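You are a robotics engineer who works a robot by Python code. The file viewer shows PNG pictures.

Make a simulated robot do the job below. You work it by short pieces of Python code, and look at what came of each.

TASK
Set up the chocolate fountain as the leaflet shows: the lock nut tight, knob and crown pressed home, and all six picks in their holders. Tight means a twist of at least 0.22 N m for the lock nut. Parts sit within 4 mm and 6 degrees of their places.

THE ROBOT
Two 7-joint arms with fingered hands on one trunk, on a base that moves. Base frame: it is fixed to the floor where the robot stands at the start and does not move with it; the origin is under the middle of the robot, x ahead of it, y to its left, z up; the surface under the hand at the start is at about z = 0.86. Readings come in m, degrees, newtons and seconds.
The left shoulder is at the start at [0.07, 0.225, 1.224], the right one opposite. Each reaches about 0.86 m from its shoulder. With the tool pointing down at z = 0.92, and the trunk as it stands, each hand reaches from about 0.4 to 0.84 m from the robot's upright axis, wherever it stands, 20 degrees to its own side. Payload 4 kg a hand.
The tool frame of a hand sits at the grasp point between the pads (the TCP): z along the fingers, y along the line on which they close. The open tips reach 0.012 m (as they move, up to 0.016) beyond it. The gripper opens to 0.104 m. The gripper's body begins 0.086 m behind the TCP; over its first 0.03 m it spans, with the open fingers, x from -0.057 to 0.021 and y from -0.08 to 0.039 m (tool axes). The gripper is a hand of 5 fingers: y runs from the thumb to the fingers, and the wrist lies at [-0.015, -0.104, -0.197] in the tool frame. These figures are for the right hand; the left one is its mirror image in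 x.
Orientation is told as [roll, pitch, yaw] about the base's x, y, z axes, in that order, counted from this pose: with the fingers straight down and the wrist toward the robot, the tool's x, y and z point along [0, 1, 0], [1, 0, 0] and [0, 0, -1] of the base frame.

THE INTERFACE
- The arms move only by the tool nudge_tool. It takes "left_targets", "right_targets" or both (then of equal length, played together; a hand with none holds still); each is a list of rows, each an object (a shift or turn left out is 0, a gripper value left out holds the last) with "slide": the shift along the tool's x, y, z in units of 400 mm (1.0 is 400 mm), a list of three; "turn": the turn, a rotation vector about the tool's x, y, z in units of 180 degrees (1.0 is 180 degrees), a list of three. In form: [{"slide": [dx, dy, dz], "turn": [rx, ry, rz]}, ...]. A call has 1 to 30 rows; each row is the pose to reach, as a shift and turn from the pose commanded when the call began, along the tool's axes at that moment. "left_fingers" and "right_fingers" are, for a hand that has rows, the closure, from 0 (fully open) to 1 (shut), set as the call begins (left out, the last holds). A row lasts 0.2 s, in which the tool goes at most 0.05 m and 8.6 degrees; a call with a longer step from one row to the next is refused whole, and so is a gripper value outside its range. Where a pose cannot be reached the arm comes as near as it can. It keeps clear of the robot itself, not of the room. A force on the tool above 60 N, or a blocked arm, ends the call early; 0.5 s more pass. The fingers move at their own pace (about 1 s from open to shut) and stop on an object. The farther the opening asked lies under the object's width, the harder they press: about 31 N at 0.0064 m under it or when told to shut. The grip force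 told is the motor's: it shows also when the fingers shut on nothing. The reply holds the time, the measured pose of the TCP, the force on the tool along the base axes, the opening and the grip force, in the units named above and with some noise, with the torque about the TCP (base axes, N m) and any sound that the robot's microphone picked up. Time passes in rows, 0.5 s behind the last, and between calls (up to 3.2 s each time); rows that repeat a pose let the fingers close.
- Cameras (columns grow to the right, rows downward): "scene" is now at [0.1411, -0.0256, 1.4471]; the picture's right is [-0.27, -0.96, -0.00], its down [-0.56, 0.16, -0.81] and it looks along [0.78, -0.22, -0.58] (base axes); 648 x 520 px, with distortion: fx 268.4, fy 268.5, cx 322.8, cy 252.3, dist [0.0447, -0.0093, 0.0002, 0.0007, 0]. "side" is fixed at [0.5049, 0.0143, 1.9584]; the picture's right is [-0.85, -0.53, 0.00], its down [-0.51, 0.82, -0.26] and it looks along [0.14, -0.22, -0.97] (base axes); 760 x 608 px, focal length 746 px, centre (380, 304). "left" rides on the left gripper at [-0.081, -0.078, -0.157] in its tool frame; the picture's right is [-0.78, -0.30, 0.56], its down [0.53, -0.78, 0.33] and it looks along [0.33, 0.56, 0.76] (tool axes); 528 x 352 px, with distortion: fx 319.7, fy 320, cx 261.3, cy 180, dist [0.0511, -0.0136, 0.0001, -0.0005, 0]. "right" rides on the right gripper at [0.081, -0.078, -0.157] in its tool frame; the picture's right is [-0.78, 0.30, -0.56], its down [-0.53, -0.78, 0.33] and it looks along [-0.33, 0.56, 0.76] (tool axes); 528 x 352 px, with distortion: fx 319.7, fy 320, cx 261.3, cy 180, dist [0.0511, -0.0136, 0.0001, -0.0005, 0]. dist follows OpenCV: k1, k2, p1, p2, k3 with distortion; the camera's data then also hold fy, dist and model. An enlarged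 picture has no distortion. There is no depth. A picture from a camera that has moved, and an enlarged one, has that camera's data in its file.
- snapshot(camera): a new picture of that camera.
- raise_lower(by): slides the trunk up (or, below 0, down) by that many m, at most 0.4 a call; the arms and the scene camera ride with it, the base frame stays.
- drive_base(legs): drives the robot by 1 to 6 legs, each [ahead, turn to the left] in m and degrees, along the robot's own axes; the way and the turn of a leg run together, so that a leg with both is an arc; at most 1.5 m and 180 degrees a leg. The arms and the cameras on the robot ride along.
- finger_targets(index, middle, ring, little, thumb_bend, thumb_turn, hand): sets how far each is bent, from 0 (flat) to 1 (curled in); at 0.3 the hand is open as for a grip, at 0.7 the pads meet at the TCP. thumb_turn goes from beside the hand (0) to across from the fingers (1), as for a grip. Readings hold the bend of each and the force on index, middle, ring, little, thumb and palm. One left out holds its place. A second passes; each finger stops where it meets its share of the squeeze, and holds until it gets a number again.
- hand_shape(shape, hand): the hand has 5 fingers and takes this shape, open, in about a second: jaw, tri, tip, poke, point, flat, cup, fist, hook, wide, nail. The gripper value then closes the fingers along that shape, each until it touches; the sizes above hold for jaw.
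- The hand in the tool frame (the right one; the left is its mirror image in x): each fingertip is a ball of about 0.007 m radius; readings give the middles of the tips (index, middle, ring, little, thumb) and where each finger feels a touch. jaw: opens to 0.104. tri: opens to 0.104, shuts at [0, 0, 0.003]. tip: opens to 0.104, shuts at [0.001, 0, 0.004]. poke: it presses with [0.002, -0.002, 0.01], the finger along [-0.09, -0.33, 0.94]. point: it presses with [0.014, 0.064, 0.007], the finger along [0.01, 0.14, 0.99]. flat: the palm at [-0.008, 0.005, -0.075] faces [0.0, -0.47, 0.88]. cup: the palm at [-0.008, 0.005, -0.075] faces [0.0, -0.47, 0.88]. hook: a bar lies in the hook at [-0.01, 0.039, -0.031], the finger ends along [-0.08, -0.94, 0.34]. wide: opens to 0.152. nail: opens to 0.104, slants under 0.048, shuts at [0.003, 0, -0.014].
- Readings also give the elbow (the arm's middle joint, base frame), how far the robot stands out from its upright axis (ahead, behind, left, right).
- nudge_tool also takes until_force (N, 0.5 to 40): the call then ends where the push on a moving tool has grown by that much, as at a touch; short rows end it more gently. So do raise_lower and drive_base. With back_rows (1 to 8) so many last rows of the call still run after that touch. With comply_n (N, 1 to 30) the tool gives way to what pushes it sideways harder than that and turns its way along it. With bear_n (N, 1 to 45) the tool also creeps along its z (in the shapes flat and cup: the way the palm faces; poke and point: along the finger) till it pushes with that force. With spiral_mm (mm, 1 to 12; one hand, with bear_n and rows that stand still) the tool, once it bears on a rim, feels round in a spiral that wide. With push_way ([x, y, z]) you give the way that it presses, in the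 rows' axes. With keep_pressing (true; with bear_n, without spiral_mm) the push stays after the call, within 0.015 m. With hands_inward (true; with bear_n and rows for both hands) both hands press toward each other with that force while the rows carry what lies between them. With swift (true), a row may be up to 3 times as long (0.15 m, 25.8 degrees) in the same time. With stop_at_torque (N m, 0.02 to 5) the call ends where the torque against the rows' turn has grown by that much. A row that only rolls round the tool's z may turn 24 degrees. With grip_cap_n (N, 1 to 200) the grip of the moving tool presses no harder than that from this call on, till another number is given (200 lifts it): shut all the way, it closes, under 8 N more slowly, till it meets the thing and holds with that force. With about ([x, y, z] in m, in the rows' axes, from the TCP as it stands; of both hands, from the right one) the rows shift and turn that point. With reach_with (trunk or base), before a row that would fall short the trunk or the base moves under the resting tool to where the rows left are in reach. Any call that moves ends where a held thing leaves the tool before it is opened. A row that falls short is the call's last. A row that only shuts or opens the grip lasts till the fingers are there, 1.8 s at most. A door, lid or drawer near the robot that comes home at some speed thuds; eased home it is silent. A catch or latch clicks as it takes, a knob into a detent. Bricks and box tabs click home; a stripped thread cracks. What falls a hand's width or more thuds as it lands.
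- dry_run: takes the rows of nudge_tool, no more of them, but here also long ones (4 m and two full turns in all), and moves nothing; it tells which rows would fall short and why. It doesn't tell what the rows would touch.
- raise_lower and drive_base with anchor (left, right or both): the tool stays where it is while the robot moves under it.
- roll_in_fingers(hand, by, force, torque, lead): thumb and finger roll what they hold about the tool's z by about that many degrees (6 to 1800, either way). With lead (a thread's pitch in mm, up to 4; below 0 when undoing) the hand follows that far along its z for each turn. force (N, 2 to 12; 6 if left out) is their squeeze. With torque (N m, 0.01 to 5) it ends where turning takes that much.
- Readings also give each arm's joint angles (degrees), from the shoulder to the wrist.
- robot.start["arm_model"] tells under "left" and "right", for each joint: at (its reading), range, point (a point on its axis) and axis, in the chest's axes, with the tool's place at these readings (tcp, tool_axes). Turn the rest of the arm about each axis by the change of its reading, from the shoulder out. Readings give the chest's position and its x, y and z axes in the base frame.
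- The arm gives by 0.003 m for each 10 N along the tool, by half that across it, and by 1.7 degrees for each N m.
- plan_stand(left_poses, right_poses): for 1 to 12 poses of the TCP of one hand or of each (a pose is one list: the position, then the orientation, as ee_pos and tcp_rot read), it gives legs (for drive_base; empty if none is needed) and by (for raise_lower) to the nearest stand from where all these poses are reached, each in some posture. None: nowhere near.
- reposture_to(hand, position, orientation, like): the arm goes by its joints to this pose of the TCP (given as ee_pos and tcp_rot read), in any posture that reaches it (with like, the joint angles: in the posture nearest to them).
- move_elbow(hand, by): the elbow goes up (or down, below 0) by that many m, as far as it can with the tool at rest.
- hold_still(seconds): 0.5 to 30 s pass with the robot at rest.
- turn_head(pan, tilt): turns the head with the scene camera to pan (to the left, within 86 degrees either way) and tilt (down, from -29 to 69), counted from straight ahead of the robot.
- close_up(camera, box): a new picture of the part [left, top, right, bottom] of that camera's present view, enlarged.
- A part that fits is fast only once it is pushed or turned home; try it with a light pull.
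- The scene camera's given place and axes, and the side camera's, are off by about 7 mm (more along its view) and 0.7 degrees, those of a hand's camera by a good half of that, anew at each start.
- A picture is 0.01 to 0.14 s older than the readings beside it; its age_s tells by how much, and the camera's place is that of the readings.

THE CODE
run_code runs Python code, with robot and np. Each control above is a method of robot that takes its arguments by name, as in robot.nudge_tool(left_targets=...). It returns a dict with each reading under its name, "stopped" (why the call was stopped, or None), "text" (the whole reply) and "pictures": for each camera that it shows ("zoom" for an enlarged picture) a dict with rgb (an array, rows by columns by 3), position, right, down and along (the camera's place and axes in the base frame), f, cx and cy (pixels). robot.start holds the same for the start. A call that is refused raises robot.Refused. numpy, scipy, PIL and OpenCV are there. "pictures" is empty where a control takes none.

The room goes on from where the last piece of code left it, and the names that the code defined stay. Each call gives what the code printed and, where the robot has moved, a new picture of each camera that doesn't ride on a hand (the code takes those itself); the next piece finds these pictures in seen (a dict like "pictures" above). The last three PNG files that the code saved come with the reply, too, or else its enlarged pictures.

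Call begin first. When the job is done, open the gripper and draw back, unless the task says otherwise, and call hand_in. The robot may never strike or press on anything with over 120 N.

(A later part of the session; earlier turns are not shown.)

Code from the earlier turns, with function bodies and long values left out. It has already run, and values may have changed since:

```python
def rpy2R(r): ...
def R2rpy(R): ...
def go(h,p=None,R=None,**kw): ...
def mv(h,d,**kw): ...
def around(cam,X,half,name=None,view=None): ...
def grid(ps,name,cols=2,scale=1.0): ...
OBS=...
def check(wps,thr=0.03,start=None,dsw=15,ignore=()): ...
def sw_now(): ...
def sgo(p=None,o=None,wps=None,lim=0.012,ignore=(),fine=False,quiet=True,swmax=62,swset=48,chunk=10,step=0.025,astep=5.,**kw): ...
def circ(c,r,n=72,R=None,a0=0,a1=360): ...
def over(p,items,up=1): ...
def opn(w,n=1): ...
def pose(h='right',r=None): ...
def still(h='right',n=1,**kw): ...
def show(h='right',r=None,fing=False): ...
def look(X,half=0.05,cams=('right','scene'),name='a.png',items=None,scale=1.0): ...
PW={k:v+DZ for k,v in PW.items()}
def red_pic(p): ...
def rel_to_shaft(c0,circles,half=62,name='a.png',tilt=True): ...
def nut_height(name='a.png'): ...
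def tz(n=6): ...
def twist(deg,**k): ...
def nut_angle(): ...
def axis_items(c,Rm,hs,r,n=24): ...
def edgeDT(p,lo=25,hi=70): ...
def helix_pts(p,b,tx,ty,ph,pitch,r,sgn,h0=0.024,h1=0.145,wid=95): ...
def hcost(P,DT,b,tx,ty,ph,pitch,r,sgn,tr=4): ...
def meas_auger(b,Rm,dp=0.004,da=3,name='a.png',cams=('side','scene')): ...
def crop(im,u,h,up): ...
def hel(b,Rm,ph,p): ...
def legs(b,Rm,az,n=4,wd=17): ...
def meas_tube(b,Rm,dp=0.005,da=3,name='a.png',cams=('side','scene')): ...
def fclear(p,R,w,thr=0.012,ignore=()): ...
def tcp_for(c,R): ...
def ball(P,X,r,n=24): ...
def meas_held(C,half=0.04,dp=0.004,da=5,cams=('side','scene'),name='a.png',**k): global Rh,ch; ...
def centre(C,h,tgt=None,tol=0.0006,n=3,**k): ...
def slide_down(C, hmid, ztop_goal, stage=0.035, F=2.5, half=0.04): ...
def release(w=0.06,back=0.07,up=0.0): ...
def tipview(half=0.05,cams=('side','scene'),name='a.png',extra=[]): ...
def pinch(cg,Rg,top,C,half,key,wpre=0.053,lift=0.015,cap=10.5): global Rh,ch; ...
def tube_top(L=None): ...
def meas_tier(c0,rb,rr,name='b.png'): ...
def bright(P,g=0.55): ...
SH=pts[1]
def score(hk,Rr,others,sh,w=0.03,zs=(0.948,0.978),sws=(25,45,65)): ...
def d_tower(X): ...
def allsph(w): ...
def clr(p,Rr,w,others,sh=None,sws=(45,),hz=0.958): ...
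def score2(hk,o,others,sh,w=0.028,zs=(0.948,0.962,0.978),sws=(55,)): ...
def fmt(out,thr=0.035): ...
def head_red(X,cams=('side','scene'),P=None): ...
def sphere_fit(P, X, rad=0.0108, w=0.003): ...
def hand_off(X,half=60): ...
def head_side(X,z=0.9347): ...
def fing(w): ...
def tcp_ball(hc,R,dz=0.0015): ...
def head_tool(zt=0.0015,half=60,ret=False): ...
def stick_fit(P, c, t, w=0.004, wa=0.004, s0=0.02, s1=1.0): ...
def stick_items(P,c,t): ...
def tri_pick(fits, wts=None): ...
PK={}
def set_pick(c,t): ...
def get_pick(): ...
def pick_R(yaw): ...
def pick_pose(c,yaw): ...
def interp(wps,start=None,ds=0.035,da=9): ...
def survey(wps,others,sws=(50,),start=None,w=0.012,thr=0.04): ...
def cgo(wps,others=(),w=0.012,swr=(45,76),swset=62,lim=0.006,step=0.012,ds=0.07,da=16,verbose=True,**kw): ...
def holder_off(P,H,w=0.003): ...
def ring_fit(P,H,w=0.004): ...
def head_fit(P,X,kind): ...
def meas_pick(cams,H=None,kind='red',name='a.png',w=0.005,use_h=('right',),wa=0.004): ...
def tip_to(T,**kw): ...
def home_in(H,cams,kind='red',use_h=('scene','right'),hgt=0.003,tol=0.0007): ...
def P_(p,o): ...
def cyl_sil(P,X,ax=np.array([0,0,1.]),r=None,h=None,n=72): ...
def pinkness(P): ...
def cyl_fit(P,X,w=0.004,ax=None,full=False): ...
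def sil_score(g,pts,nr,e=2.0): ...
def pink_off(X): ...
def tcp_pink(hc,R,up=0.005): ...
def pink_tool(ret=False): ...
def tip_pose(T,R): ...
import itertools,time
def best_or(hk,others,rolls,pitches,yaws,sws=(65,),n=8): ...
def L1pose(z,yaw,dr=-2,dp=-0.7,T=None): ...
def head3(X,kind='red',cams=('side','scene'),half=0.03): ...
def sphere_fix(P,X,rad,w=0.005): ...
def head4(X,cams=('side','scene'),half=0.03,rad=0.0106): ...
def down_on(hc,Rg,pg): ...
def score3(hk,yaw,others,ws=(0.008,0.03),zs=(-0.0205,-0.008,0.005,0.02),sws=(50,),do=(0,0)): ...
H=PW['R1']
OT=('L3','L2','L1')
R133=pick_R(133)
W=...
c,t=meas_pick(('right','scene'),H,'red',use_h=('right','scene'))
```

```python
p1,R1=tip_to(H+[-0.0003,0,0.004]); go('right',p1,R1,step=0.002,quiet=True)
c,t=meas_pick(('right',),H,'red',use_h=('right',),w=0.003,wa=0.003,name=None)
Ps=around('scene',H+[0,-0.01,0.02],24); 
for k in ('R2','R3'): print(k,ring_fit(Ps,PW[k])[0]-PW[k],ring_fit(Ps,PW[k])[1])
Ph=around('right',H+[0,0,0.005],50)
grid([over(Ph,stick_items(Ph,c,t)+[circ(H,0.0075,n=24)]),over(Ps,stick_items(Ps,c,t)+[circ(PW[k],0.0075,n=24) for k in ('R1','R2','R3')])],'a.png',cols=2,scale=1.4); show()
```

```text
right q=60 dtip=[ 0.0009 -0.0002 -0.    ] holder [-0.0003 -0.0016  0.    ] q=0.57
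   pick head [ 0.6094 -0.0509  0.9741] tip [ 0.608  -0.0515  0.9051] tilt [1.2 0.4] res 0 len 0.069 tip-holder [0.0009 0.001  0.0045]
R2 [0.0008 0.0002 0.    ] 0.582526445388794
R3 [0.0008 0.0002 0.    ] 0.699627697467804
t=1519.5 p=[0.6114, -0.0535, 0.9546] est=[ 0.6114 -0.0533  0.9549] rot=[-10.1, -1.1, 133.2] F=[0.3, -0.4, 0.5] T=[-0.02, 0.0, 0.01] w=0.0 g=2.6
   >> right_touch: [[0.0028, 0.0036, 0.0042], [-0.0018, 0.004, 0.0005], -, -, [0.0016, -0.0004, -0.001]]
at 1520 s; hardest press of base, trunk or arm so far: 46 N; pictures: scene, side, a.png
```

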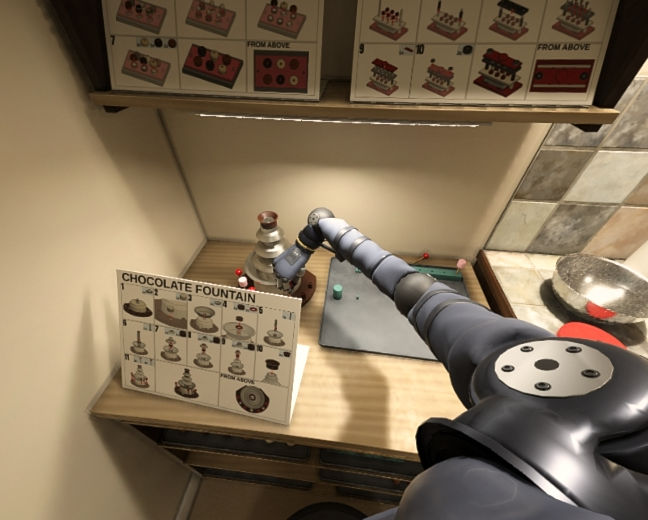

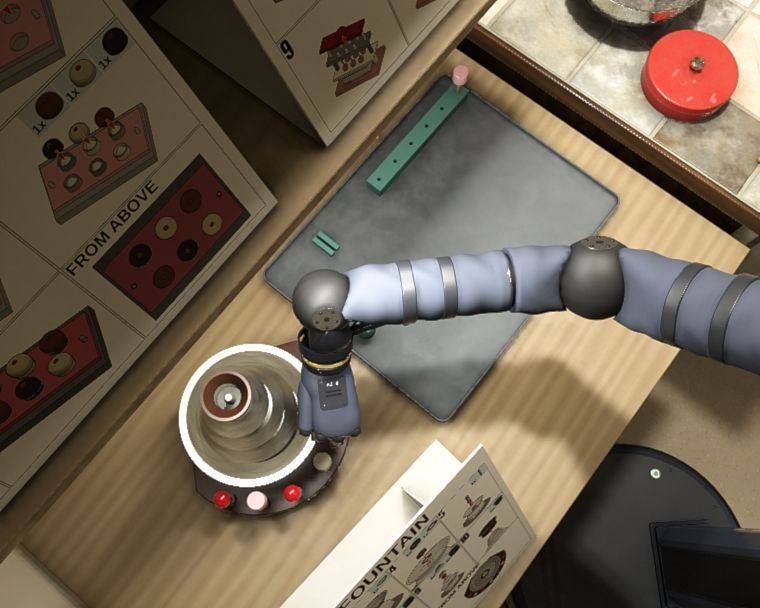

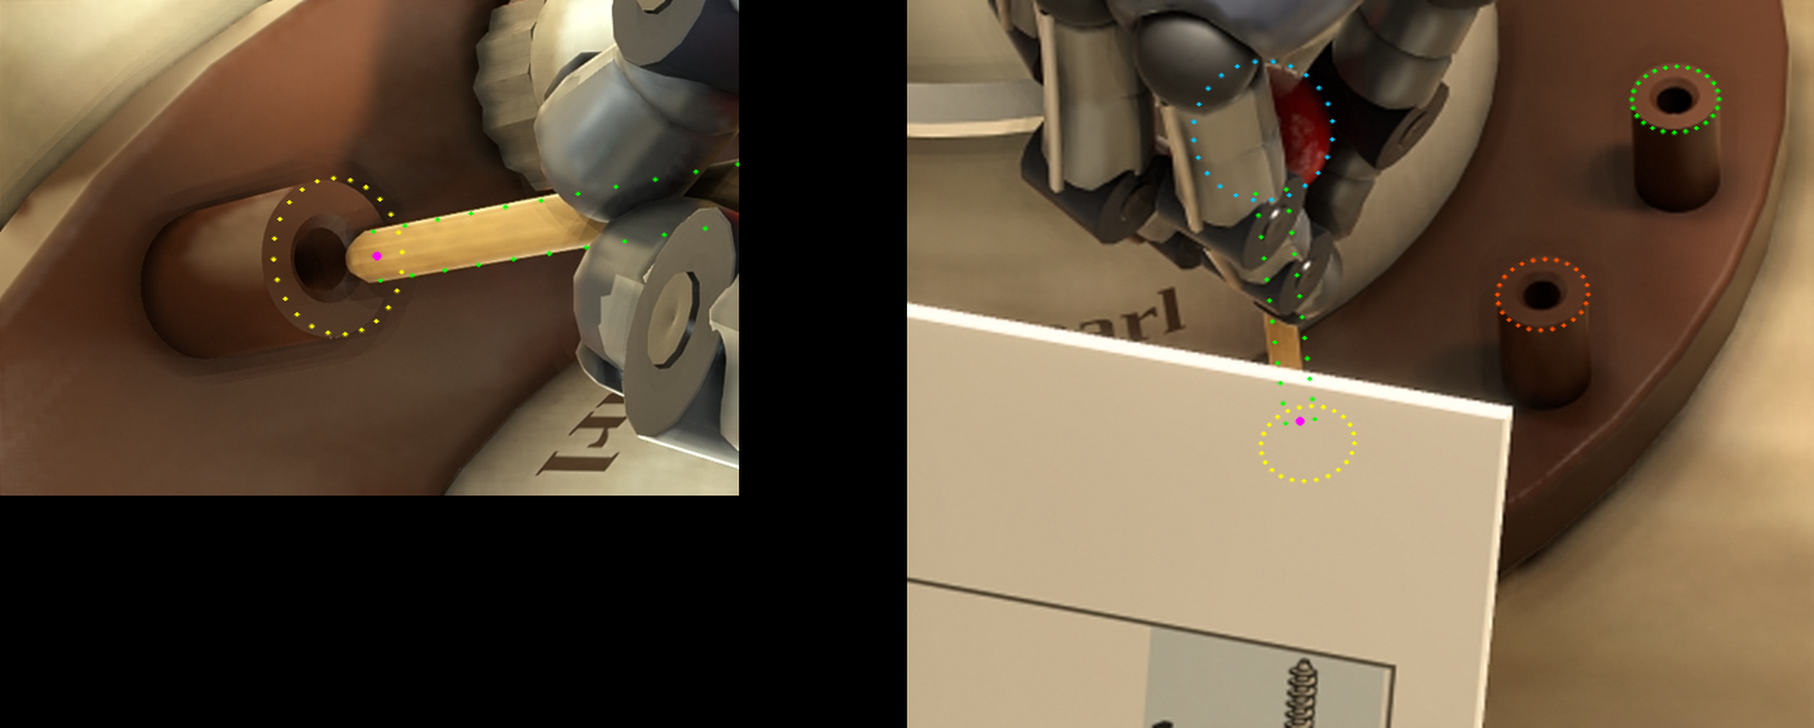

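```python
def both():
    c,t=meas_pick(('right',),H,'red',use_h=('right',),w=0.003,wa=0.003,name=None)
    Ps=around('scene',H+[0,-0.01,0.02],24); Ph=around('right',H+[0,0,0.005],50)
    grid([over(Ph,[]),over(Ps,stick_items(Ps,c,t)+[circ(PW[k],0.0075,n=24) for k in ('R1','R2','R3')])],'a.png',cols=2,scale=1.4); show()
mv('right',[-0.0005,-0.0013,-0.002],step=0.001,quiet=True,until_force=2); both()
```

```text
right q=59 dtip=[-0.0003 -0.0011 -0.0008] holder [-0.0001 -0.0017  0.    ] q=0.50
   pick head [ 0.6087 -0.0521  0.9723] tip [ 0.6072 -0.0528  0.9033] tilt [1.3 0.6] res 0 len 0.069 tip-holder [ 0.0002 -0.0003  0.0027]
t=1520.5 p=[0.6113, -0.0546, 0.9532] est=[ 0.6109 -0.0546  0.9529] rot=[-10.1, -1.1, 133.1] F=[-0.4, -1.5, -0.2] T=[-0.01, 0.0, -0.03] w=0.0 g=2.5
   >> right_touch: [[0.003, 0.0032, 0.0055], [-0.0024, 0.0035, -0.0003], -, -, [0.001, -0.001, -0.0009]]
at 1521 s; hardest press of base, trunk or arm so far: 46 N; pictures: scene, side, a.png
```

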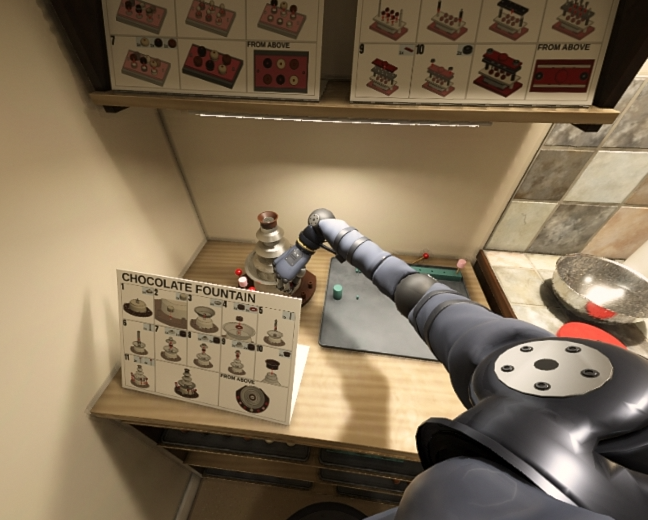

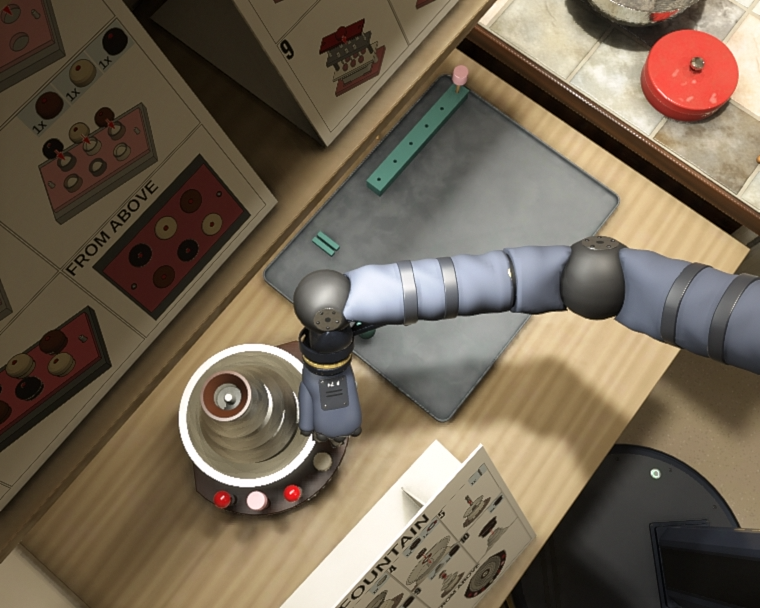

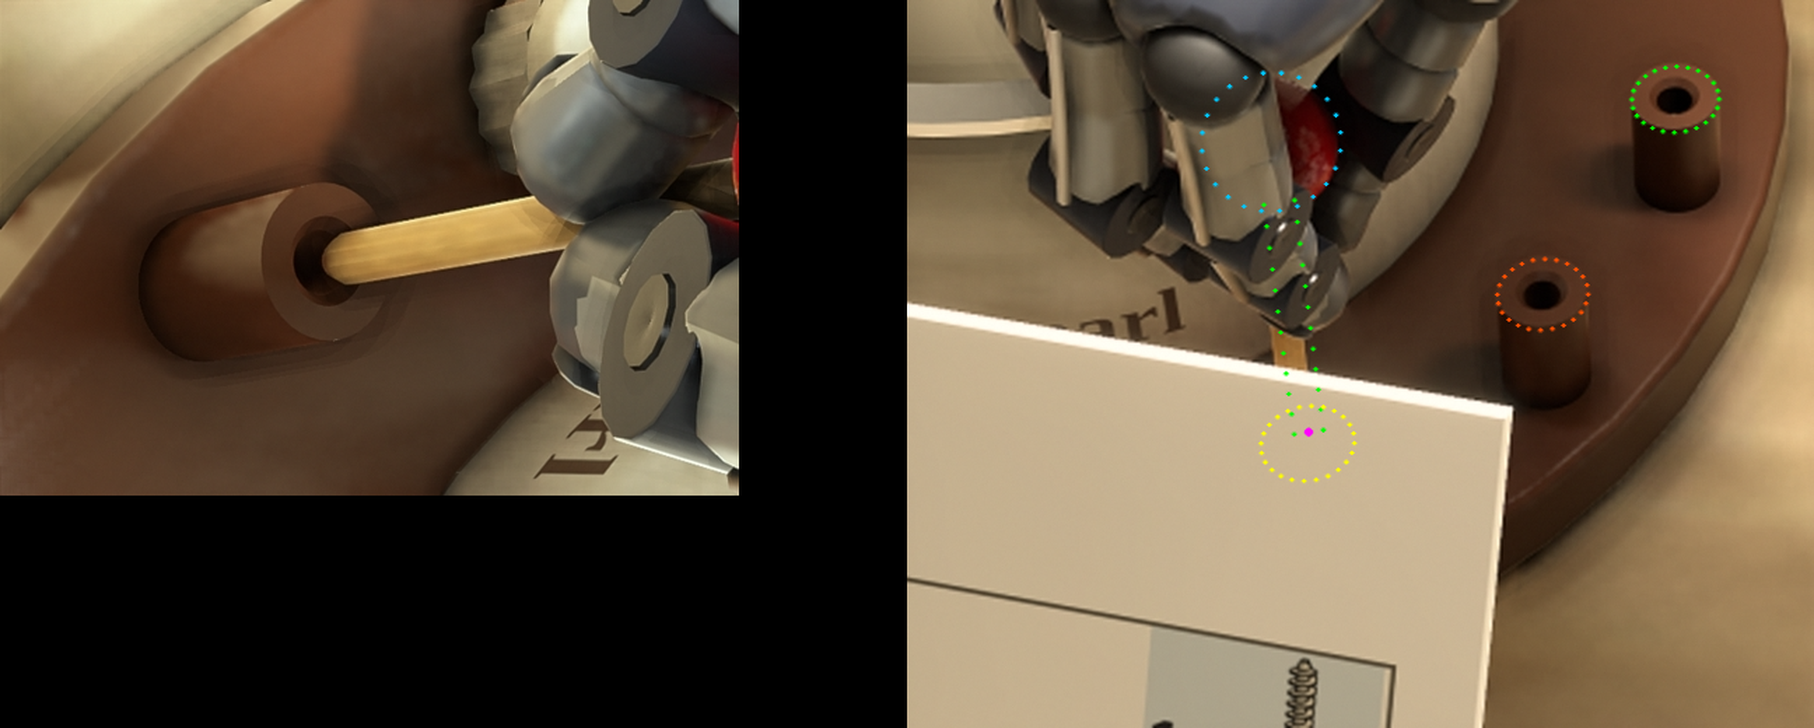

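```python
mv('right',[-0.0002,-0.0007,-0.003],step=0.001,quiet=True,until_force=1.5)
for i in range(4):
    r=mv('right',[0,0,-0.002],step=0.001,quiet=True,until_force=1.5); r=still(n=3)
    cl=clr(*pose(),0.004,OT,SH,(sw_now(),))
    print((get_pick()[1]-H).round(4),r['right_mean force'],r['right_finger forces'],fmt(cl,0.02))
    if np.linalg.norm(r['right_mean force'])>0.9 or cl['tow'][1]<0.004: break
Ps=around('scene',H+[0,0,0.05],28); Ph=around('right',H+[0,0,0.005],50); p,R=pose(); Pk=around('side',p+R@np.array([-0.03,0.03,-0.031]),45)
grid([over(Ph,[]),over(Ps,[]),over(Pk,[])],'a.png',cols=3,scale=0.9); show()
```

```text
[ 0.     -0.0011 -0.0023] [0.28, 0.14, -0.32] [2.3, 2.4, 0.0, 0.1, 2.7, 0.0] {'tow': (0.0062, 'rPIP/bowl')}
[ 0.0001 -0.0009 -0.0043] [-0.18, -0.37, -0.23] [2.4, 2.4, 0.1, 0.0, 2.7, 0.0] {'tow': (0.0044, 'rPIP/bowl')}
[ 0.0002 -0.001  -0.0063] [0.02, 0.07, -0.1] [2.3, 2.4, 0.0, 0.0, 2.7, 0.0] {'tow': (0.0024, 'rmid/bowl')}
t=1526.6 p=[0.6113, -0.0562, 0.9436] est=[ 0.6109 -0.0554  0.9439] rot=[-10.1, -1.1, 133.2] F=[0.1, -0.7, 0.2] T=[-0.04, 0.0, 0.01] w=0.0 g=2.9
   >> right_mean force: [0.02, 0.07, -0.1] | right_touch: [[0.0037, 0.0027, 0.0047], [-0.0055, 0.0113, -0.0118], -, -, [0.0013, -0.0013, 0.0003]]
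at 1527 s; hardest press of base, trunk or arm so far: 46 N; pictures: scene, side
```

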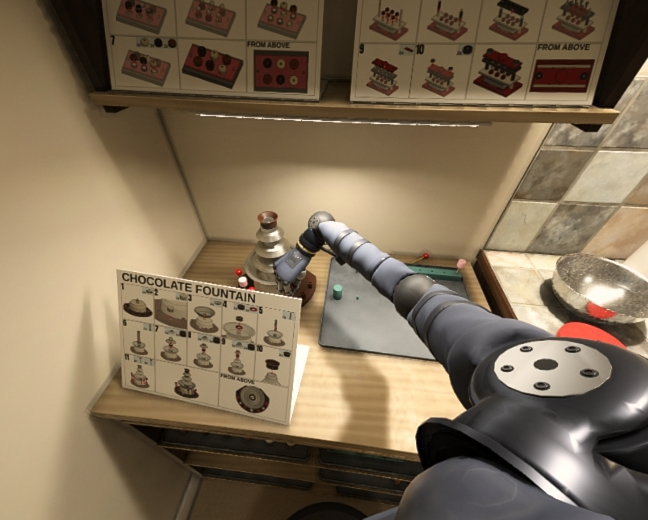

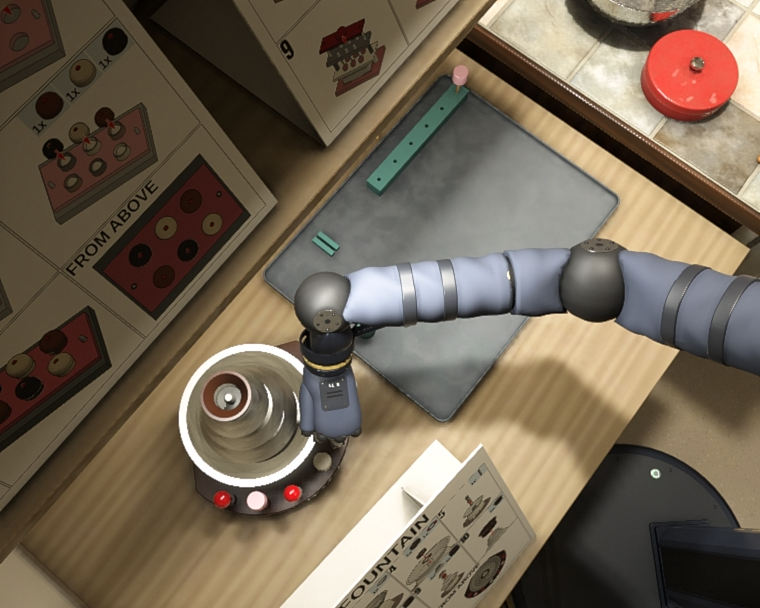

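```python
Ps=around('scene',H+[0,0,0.05],28); Ph=around('right',H+[0,0,0.005],50)
grid([over(Ph,[]),over(Ps,[])],'c.png',cols=2,scale=1.2)
```

```text
at 1527 s; hardest press of base, trunk or arm so far: 46 N; pictures: c.png
```

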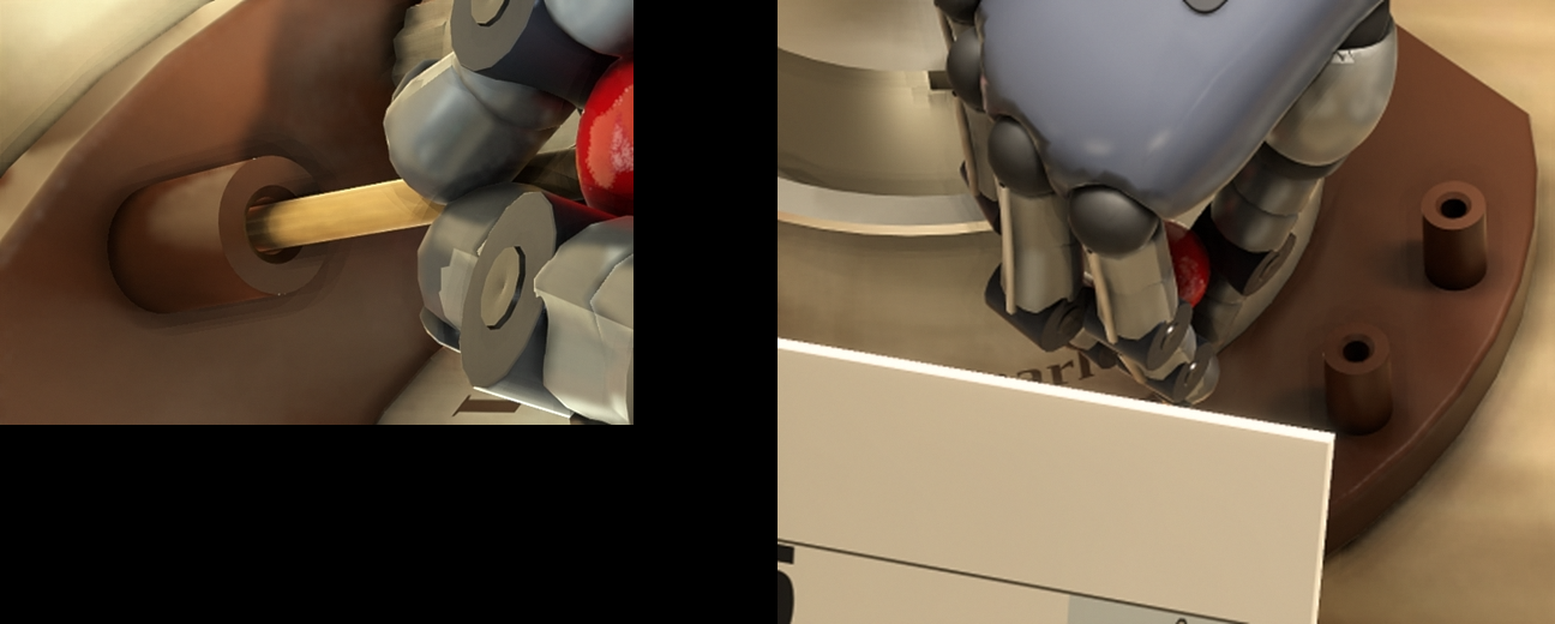

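```python
for w in (0.01,0.018,0.027): print(w,fmt(clr(*pose(),w,OT,SH,(sw_now(),)),0.02))
ims=[]
for w in (0.009,0.014,0.019):
    r=opn(w,n=3); print(w,r['right_width'],r['right_finger forces'],r['right_mean force'])
    P=around('right',H+[0,0,0.04],95); ims.append(over(P,[ball(P,H+[0,0,0.0495],0.0106)]))
grid(ims,'a.png',cols=3)
```

```text
0.01 {'tow': (0.0024, 'rmid/bowl')}
0.018 {'tow': (0.0024, 'rmid/bowl')}
0.027 {'tow': (0.0024, 'rmid/bowl')}
0.009 0.0076 [0.0, 0.1, 0.1, 0.1, 0.1, 0.1] [0.06, -0.01, -0.03]
0.014 0.0147 [0.0, 0.0, 0.0, 0.0, 0.0, 0.1] [0.06, -0.09, -0.12]
0.019 0.0199 [0.0, 0.1, 0.1, 0.0, 0.1, 0.0] [0.03, 0.02, -0.16]
at 1531 s; hardest press of base, trunk or arm so far: 46 N; pictures: scene, side, a.png
```

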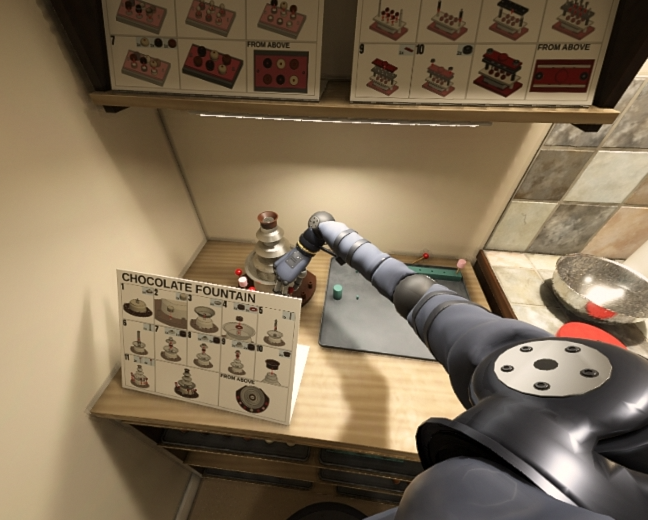

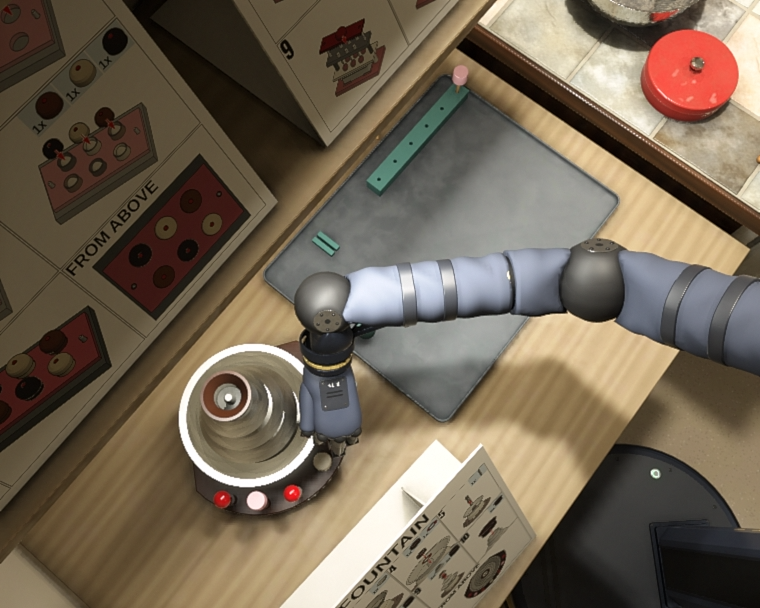

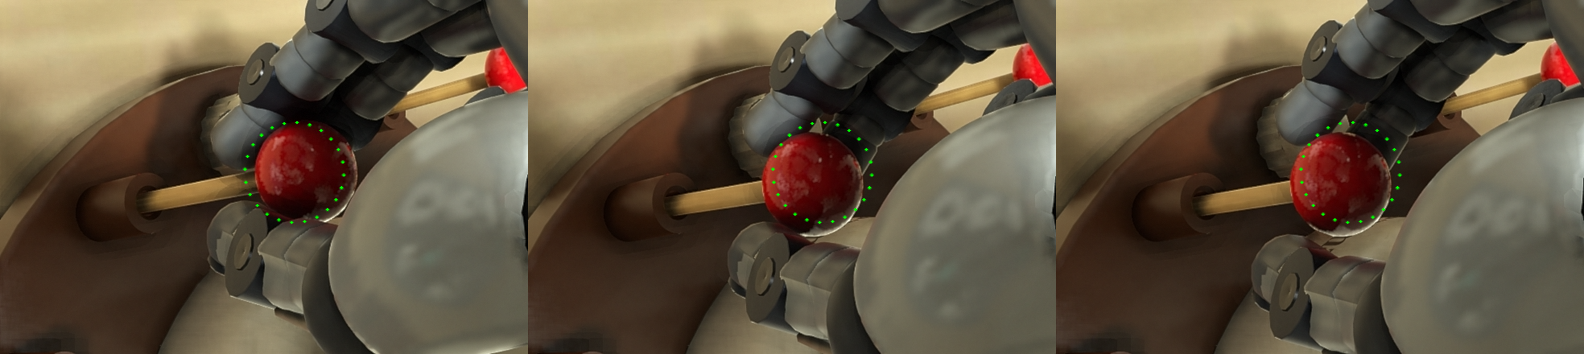

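```python
opn(0.029,n=2); PK['held']=False
p,R=pose(); u=np.array([-0.85,-0.5,0])
W=[(p+u*0.003+[0,0,0.008],R),(p+u*0.006+[0,0,0.022],R),(p+u*0.009+[0,0,0.05],R)]
survey(W,OT,sws=(46,),w=0.029,thr=0.02)
for p1,R1 in W:
    r=go('right',p1,R1,step=0.003,quiet=True,until_force=2); print(pose()[0].round(4),r['stopped'],r['right_finger forces'])
    if r['stopped']: break
P=around('right',H+[0,0,0.04],95); grid([over(P,[ball(P,H+[0,0,0.0495],0.0106)])],'a.png',cols=1)
```

```text
[ 0.608 -0.057  0.952] [-10.  -1. 133.] [ 43.  33. -29.  60.  81. -86. -97.] {'tow': (0.0108, 'rmid/bowl')}
[ 0.606 -0.058  0.966] [-10.  -1. 133.] [ 43.  34. -28.  63.  81. -87. -95.] {'tow': (0.0124, 'ttip/bowl')}
[ 0.603 -0.06   0.994] [-10.  -1. 133.] [ 43.  35. -28.  67.  82. -89. -92.] {}
[ 0.6084 -0.0567  0.952 ] None [0.1, 0.0, 0.0, 0.1, 0.0, 0.1]
[ 0.6059 -0.0583  0.9659] None [0.1, 0.0, 0.0, 0.0, 0.0, 0.1]
[ 0.6033 -0.0598  0.9939] None [0.0, 0.1, 0.0, 0.0, 0.0, 0.0]
at 1537 s; hardest press of base, trunk or arm so far: 46 N; pictures: scene, side, a.png
```

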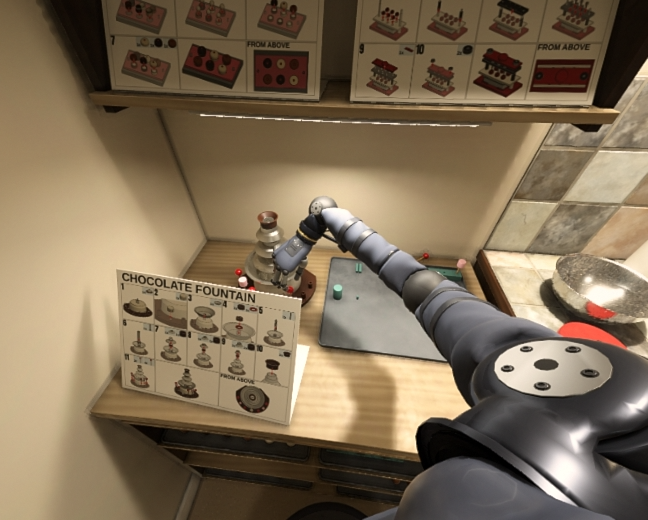

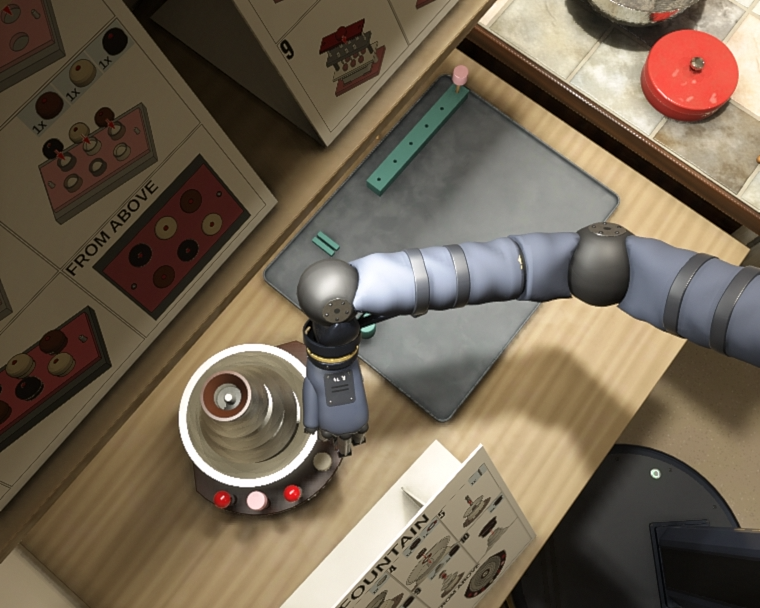

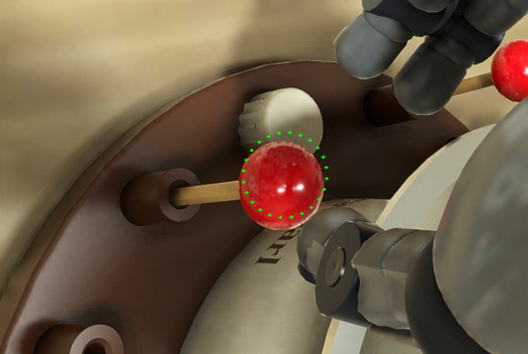

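```python
OT=('L3','L2','L1','R1'); OBS['pR1']=(PW['R1'][:2].copy(),0.014,0.961)
W=[P_((0.601,-0.076,1.037),(-10,-1,128)),P_((0.613,-0.152,1.057),(-8,-1,95)),P_((0.634,-0.263,1.052),(-4,0,50)),P_((0.65,-0.38,1.04),(0,0,8))]
cgo(W,others=OT,w=0.029,swr=(25,76),swset=58,lim=0.006,da=16,step=0.018)
X,qs,im=head4(PW['R1']+[0,0,0.0495]); print(X,X-PW['R1'],qs); grid(im,'a.png',cols=2,scale=0.8)
t0=time.time()
def score4(hk,o,others,w=0.027,zs=(0.957,0.97,0.985),sws=(35,50,65)):
    Rr=rpy2R(o); out={}
    for z in zs:
        for k,v in clr(tcp_pink(np.r_[PW[hk][:2],z-0.008],Rr,0.003),Rr,w,others,SH,sws).items():
            if k not in out or v[0]<out[k][0]: out[k]=v
    return min(v[0] for v in out.values()),out
rs=sorted([(score4('R2',o,('R1',)),o) for o in itertools.product(range(-40,51,10),range(-20,21,10),range(-80,171,10))],key=lambda a:-a[0][0])
for (s,out),o in rs[:25]: print(o,round(s,4),fmt(out,0.03))
```

```text
[ 0.601 -0.076  1.037] 46 [0.0, 0.0] 0.1 {}
[ 0.605 -0.101  1.044] 49 [0.1, 0.0] 0.0 {}
[ 0.609 -0.127  1.05 ] 51 [0.0, 0.0] 0.0 {}
[ 0.613 -0.152  1.057] 54 [0.0, 0.0] 0.0 {}
[ 0.62  -0.189  1.055] 58 [0.0, 0.1] 0.1 {}
[ 0.627 -0.226  1.054] 62 [0.0, 0.0] 0.0 {}
[ 0.634 -0.263  1.052] 64 [0.2, 0.0] 0.0 {}
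[ 0.639 -0.302  1.048] 63 [0.0, 0.0] 0.0 {}
[ 0.645 -0.341  1.044] 61 [0.0, 0.1] 0.0 {}
[ 0.65 -0.38  1.04] 58 [0.0, 0.0] 0.1 {}
[ 0.6089 -0.0531  0.9498] [ 0.0018 -0.0007  0.0492] [82, 60]
(-40, 0, 150) 0.0142 {'tow': (0.0089, 'mtip/bowl'), 'R1': (0.0089, 'mtip')}
(-40, -10, 150) 0.0141 {'tow': (0.0088, 'mtip/bowl'), 'R1': (0.0102, 'mtip')}
(20, 20, -50) 0.0137 {'tow': (0.0089, 'ttip/bowl'), 'R1': (0.0086, 'ttip')}
(50, 20, -40) 0.0137 {'tow': (0.0086, 'itip/bowl'), 'R1': (0.0092, 'ttip')}
(30, 20, -50) 0.0137 {'tow': (0.009, 'ttip/bowl'), 'R1': (0.0086, 'ttip')}
(40, 20, -50) 0.0137 {'leaf': (0.0228, 'wrist'), 'tow': (0.0091, 'ttip/bowl'), 'R1': (0.0085, 'ttip'), 'arm': (0.0228, 'sw35')}
(-30, 0, 150) 0.0131 {'tow': (0.0082, 'mtip/bowl'), 'R1': (0.0086, 'mtip')}
(50, 10, -40) 0.0129 {'leaf': (0.0177, 'wrist'), 'tow': (0.0081, 'itip/bowl'), 'R1': (0.0081, 'ttip'), 'arm': (0.0177, 'sw65')}
(-30, -10, 150) 0.0126 {'tow': (0.0079, 'mtip/bowl'), 'R1': (0.0096, 'mtip'), 'reach': (0.0215, '')}
(40, 20, -40) 0.0125 {'tow': (0.0078, 'itip/bowl'), 'R1': (0.0092, 'ttip')}
(30, 20, -40) 0.0119 {'tow': (0.0074, 'itip/bowl'), 'R1': (0.0092, 'ttip')}
(10, 10, -50) 0.0118 {'tow': (0.0087, 'ttip/bowl'), 'R1': (0.0074, 'ttip')}
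(20, 10, -50) 0.0118 {'tow': (0.0088, 'ttip/bowl'), 'R1': (0.0074, 'ttip')}
(30, 10, -50) 0.0118 {'leaf': (0.0162, 'wrist'), 'tow': (0.0089, 'ttip/bowl'), 'R1': (0.0074, 'ttip'), 'arm': (0.0141, 'sw65')}
(10, 20, -50) 0.0116 {'tow': (0.0116, 'camera/cr'), 'R1': (0.0086, 'ttip')}
(40, 10, -40) 0.0114 {'leaf': (0.0168, 'wrist'), 'tow': (0.0071, 'itip/bowl'), 'R1': (0.0081, 'ttip'), 'arm': (0.0168, 'sw50')}
(-20, 0, 150) 0.0113 {'tow': (0.0076, 'mtip/bowl'), 'R1': (0.0071, 'mDIP')}
(-40, 20, 160) 0.0109 {'tow': (0.0068, 'ttip/bowl'), 'R1': (0.0088, 'mtip')}
(-40, 0, 160) 0.0108 {'tow': (0.0068, 'ttip/bowl'), 'R1': (0.0094, 'mtip')}
(-30, 0, 160) 0.0107 {'tow': (0.0067, 'ttip/bowl'), 'R1': (0.0089, 'mtip'), 'reach': (0.0292, '')}
(-20, 0, 160) 0.0106 {'tow': (0.0066, 'ttip/bowl'), 'R1': (0.0085, 'mtip'), 'reach': (0.0169, '')}
(-40, 10, 160) 0.0105 {'tow': (0.0066, 'ttip/bowl'), 'R1': (0.0089, 'mtip')}
(-30, 10, 160) 0.0104 {'tow': (0.0065, 'ttip/bowl'), 'R1': (0.008, 'mDIP')}
(-40, 10, 150) 0.0104 {'tow': (0.0092, 'mtip/bowl'), 'R1': (0.0065, 'mDIP')}
(30, 10, -40) 0.0104 {'leaf': (0.026, 'wrist'), 'tow': (0.0065, 'itip/bowl'), 'R1': (0.0081, 'ttip'), 'arm': (0.026, 'sw65')}
at 1553 s; hardest press of base, trunk or arm so far: 46 N; pictures: scene, side, a.png
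```

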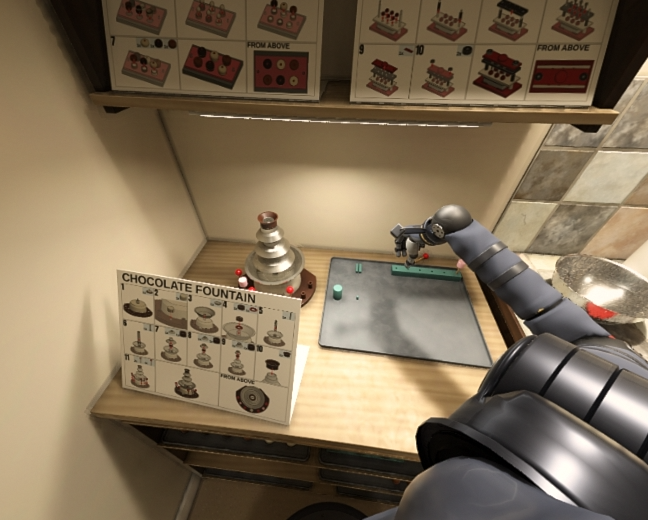

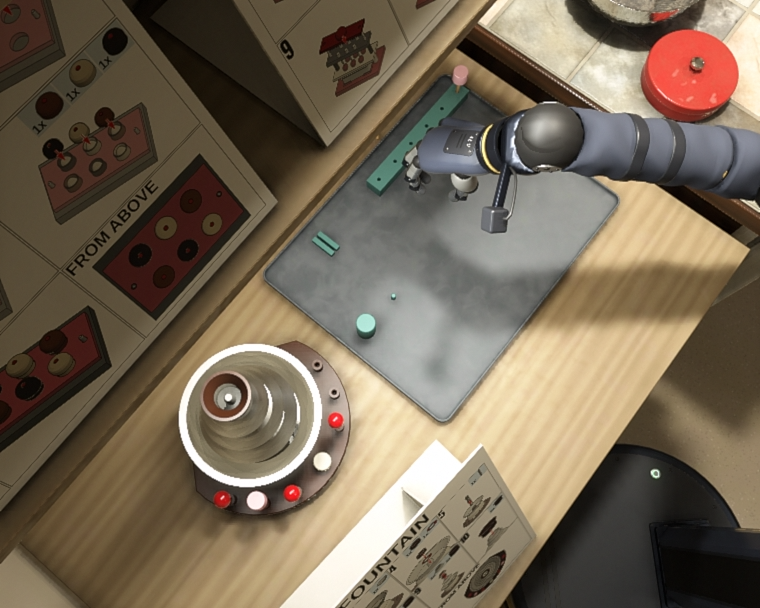

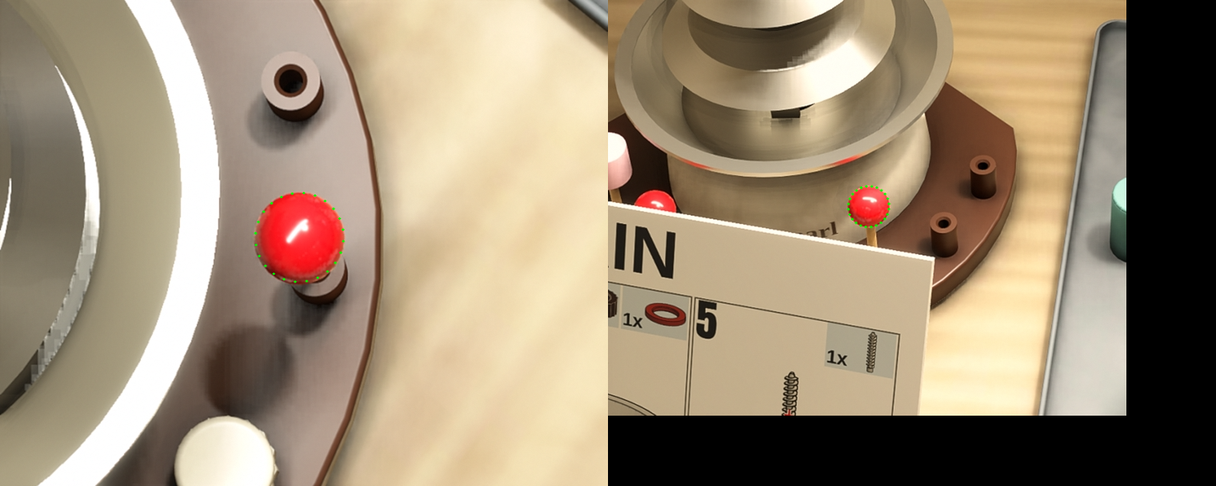

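```python
for o in [(12,8,-48),(15,8,-48),(15,10,-47),(10,5,-48),(20,8,-46),(8,8,-50)]:
    s,out=score4('R2',o,('R1',),sws=(50,)); print(o,round(s,4),fmt(out,0.05))
o=(15,8)
W=[P_((0.66,-0.38,1.04),(*o,-10)),P_((0.645,-0.25,1.04),(*o,-30)),P_((0.63,-0.12,1.03),(*o,-47)),P_((0.6375,-0.0888,0.99),(*o,-47)),P_((0.6375,-0.0888,0.955),(*o,-47))]
for sw in (40,60,75): survey(W,('R1',),sws=(sw,),w=0.016); print()
```

```text
(12, 8, -48) 0.0117 {'plate': (0.0395, 'mtip'), 'tow': (0.0089, 'itip/bowl'), 'R1': (0.0073, 'ttip'), 'arm': (0.0302, 'sw50')}
(15, 8, -48) 0.0117 {'leaf': (0.0472, 'wrist'), 'plate': (0.039, 'mtip'), 'tow': (0.0089, 'itip/bowl'), 'R1': (0.0073, 'ttip'), 'arm': (0.0275, 'sw50')}
(15, 10, -47) 0.0119 {'plate': (0.0384, 'mtip'), 'tow': (0.0087, 'itip/bowl'), 'R1': (0.0075, 'ttip'), 'arm': (0.0344, 'sw50')}
(10, 5, -48) 0.0114 {'leaf': (0.0491, 'wrist'), 'plate': (0.0408, 'mtip'), 'tow': (0.0087, 'itip/bowl'), 'R1': (0.0071, 'ttip'), 'arm': (0.0238, 'sw50')}
(20, 8, -46) 0.0118 {'leaf': (0.0361, 'wrist'), 'plate': (0.0383, 'mtip'), 'tow': (0.0082, 'itip/bowl'), 'R1': (0.0074, 'ttip'), 'arm': (0.0224, 'sw50')}
(8, 8, -50) 0.0116 {'plate': (0.0401, 'mtip'), 'tow': (0.0132, 'camera/cr'), 'R1': (0.0073, 'ttip'), 'arm': (0.0339, 'sw50')}
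[ 0.653 -0.38   1.04 ] [5. 2. 2.] [ -4.  43.  31. 103.  37. -82.  20.] {}
[ 0.657 -0.38   1.04 ] [10.  5. -4.] [ -3.  44.  31. 101.  39. -83.  27.] {}
[ 0.66 -0.38  1.04] [ 15.   8. -10.] [ -3.  45.  32.  99.  41. -84.  34.] {}
[ 0.656 -0.348  1.04 ] [ 15.   8. -15.] [ -0.  44.  26. 103.  35. -86.  44.] {}
[ 0.653 -0.315  1.04 ] [ 15.   8. -20.] [  3.  43.  20. 106.  30. -89.  54.] {}
[ 0.649 -0.282  1.04 ] [ 15.   8. -25.] [  7.  42.  13. 108.  25. -92.  64.] {}
[ 0.645 -0.25   1.04 ] [ 15.   8. -30.] [ 11.  41.   5. 108.  20. -96.  73.] {}
[ 0.641 -0.218  1.038] [ 15.   8. -34.] [  16.   39.   -3.  108.   16. -100.   81.] {}
[ 0.638 -0.185  1.035] [ 15.   8. -38.] [  21.   37.  -10.  106.   13. -103.   88.] {}
[ 0.634 -0.152  1.032] [ 15.   8. -43.] [  27.   35.  -17.  103.   11. -106.   96.] {}
[ 0.63 -0.12  1.03] [ 15.   8. -47.] [  32.   32.  -24.  100.    9. -109.  103.] {}
[ 0.634 -0.104  1.01 ] [ 15.   8. -47.] [  32.   30.  -26.   96.    8. -106.  104.] {'tow': (0.0379, 'itip/bowl')}
[ 0.638 -0.089  0.99 ] [ 15.   8. -47.] [  33.   28.  -28.   91.    7. -103.  106.] {'tow': (0.0127, 'itip/bowl'), 'R1': (0.0298, 'ttip'), 'arm': (0.0322, 'sw40')}
[ 0.638 -0.089  0.972] [ 15.   8. -47.] [  32.   28.  -29.   90.    6. -101.  106.] {'tow': (0.0056, 'itip/bowl'), 'R1': (0.0173, 'ttip'), 'arm': (0.025, 'sw40')}
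[ 0.638 -0.089  0.955] [ 15.   8. -47.] [ 31.  27. -29.  88.   5. -98. 107.] {'plate': (0.0393, 'mtip'), 'tow': (0.0109, 'iDIP/bowl'), 'R1': (0.0132, 'ttip'), 'arm': (0.0198, 'sw40')}

[ 0.653 -0.38   1.04 ] [5. 2. 2.] [-16.  57.  27. 103.  46. -72.  33.] {}
[ 0.657 -0.38   1.04 ] [10.  5. -4.] [-15.  57.  27. 101.  49. -72.  39.] {}
[ 0.66 -0.38  1.04] [ 15.   8. -10.] [-14.  58.  27.  99.  51. -73.  45.] {}
[ 0.656 -0.348  1.04 ] [ 15.   8. -15.] [-10.  58.  20. 103.  45. -76.  56.] {}
[ 0.653 -0.315  1.04 ] [ 15.   8. -20.] [ -4.  58.  12. 106.  40. -79.  67.] {}
[ 0.649 -0.282  1.04 ] [ 15.   8. -25.] [  3.  57.   2. 108.  35. -84.  78.] {}
[ 0.645 -0.25   1.04 ] [ 15.   8. -30.] [ 12.  56.  -8. 108.  32. -89.  88.] {}
[ 0.641 -0.218  1.038] [ 15.   8. -34.] [ 20.  55. -18. 108.  29. -93.  96.] {}
[ 0.638 -0.185  1.035] [ 15.   8. -38.] [ 28.  52. -28. 106.  27. -97. 104.] {}
[ 0.634 -0.152  1.032] [ 15.   8. -43.] [  36.   48.  -36.  103.   26. -101.  111.] {}
[ 0.63 -0.12  1.03] [ 15.   8. -47.] [  42.   44.  -43.  100.   26. -104.  118.] {}
[ 0.634 -0.104  1.01 ] [ 15.   8. -47.] [  43.   42.  -46.   96.   25. -102.  119.] {'tow': (0.0379, 'itip/bowl')}
[ 0.638 -0.089  0.99 ] [ 15.   8. -47.] [ 44.  39. -49.  91.  23. -99. 120.] {'tow': (0.0127, 'itip/bowl'), 'R1': (0.0298, 'ttip')}
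[ 0.638 -0.089  0.972] [ 15.   8. -47.] [ 42.  38. -49.  90.  22. -97. 120.] {'tow': (0.0056, 'itip/bowl'), 'R1': (0.0173, 'ttip')}
[ 0.638 -0.089  0.955] [ 15.   8. -47.] [ 41.  38. -49.  88.  21. -95. 121.] {'plate': (0.0393, 'mtip'), 'tow': (0.0109, 'iDIP/bowl'), 'R1': (0.0132, 'ttip'), 'arm': (0.0356, 'sw60')}

[ 0.653 -0.38   1.04 ] [5. 2. 2.] [-27.  67.  27. 103.  52. -62.  41.] {}
[ 0.657 -0.38   1.04 ] [10.  5. -4.] [-26.  67.  27. 101.  55. -63.  47.] {}
[ 0.66 -0.38  1.04] [ 15.   8. -10.] [-25.  68.  26.  99.  58. -63.  52.] {}
[ 0.656 -0.348  1.04 ] [ 15.   8. -15.] [-18.  68.  18. 103.  51. -67.  65.] {}
[ 0.653 -0.315  1.04 ] [ 15.   8. -20.] [ -8.  69.   6. 106.  46. -71.  77.] {}
[ 0.649 -0.282  1.04 ] [ 15.   8. -25.] [  5.  69.  -8. 108.  42. -76.  88.] {}
[ 0.645 -0.25   1.04 ] [ 15.   8. -30.] [ 19.  68. -23. 108.  39. -82.  98.] {}
[ 0.641 -0.218  1.038] [ 15.   8. -34.] [ 31.  65. -37. 108.  38. -86. 106.] {}
[ 0.638 -0.185  1.035] [ 15.   8. -38.] [ 41.  61. -48. 106.  37. -91. 114.] {}
[ 0.634 -0.152  1.032] [ 15.   8. -43.] [ 49.  56. -57. 103.  37. -95. 122.] {}
[ 0.63 -0.12  1.03] [ 15.   8. -47.] [ 55.  51. -63. 100.  37. -98. 128.] {}
[ 0.634 -0.104  1.01 ] [ 15.   8. -47.] [ 55.  48. -65.  96.  36. -96. 129.] {'tow': (0.0379, 'itip/bowl')}
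[ 0.638 -0.089  0.99 ] [ 15.   8. -47.] [ 55.  45. -67.  91.  35. -94. 130.] {'tow': (0.0127, 'itip/bowl'), 'R1': (0.0298, 'ttip')}
[ 0.638 -0.089  0.972] [ 15.   8. -47.] [ 54.  44. -67.  90.  33. -92. 130.] {'tow': (0.0056, 'itip/bowl'), 'R1': (0.0173, 'ttip')}
[ 0.638 -0.089  0.955] [ 15.   8. -47.] [ 52.  43. -68.  88.  32. -90. 130.] {'plate': (0.0393, 'mtip'), 'tow': (0.0109, 'iDIP/bowl'), 'R1': (0.0132, 'ttip')}
at 1553 s; hardest press of base, trunk or arm so far: 46 N; pictures: none, as the robot has not moved
```

```python
print(sw_now())
Rg=rpy2R((12,6,-7.6)); hc=PW['k2'].copy(); opn(0.038)
pg=tcp_pink(hc,Rg,0.003)
print(check([((0.69,-0.52,1.03),Rg),(pg+[0,0,0.05],Rg),(pg,Rg)]))
for pp,oo in [((0.67,-0.46,1.035),(6,3,0)),((0.70,-0.55,1.02),Rg),(pg+[0,0,0.04],Rg)]:
    sgo(pp,oo,swmax=70); print(pose()[0],sw_now())
d,P,Y=pink_off(hc)
L=look(hc,half=0.04,cams=('right','scene','side'),name=None); grid([over(P,[circ(hc+[0,0,0.0095],0.0105,n=24)]) for P in L.values()],'a.png',cols=3,scale=0.7)
```

```text
57.98656003056641
{'p6': (0.027, 'ringf'), 'reach': (np.float64(0.009), 'arm')}
[ 0.67   -0.4598  1.0352] 54.40260177770425
[ 0.6996 -0.55    1.0201] 51.272749165608225
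[ 0.7327 -0.6072  0.9818] 47.24335769478155
   pink seen at [-0.0003 -0.0002  0.    ] 34.5
at 1559 s; hardest press of base, trunk or arm so far: 46 N; pictures: scene, side, a.png
```

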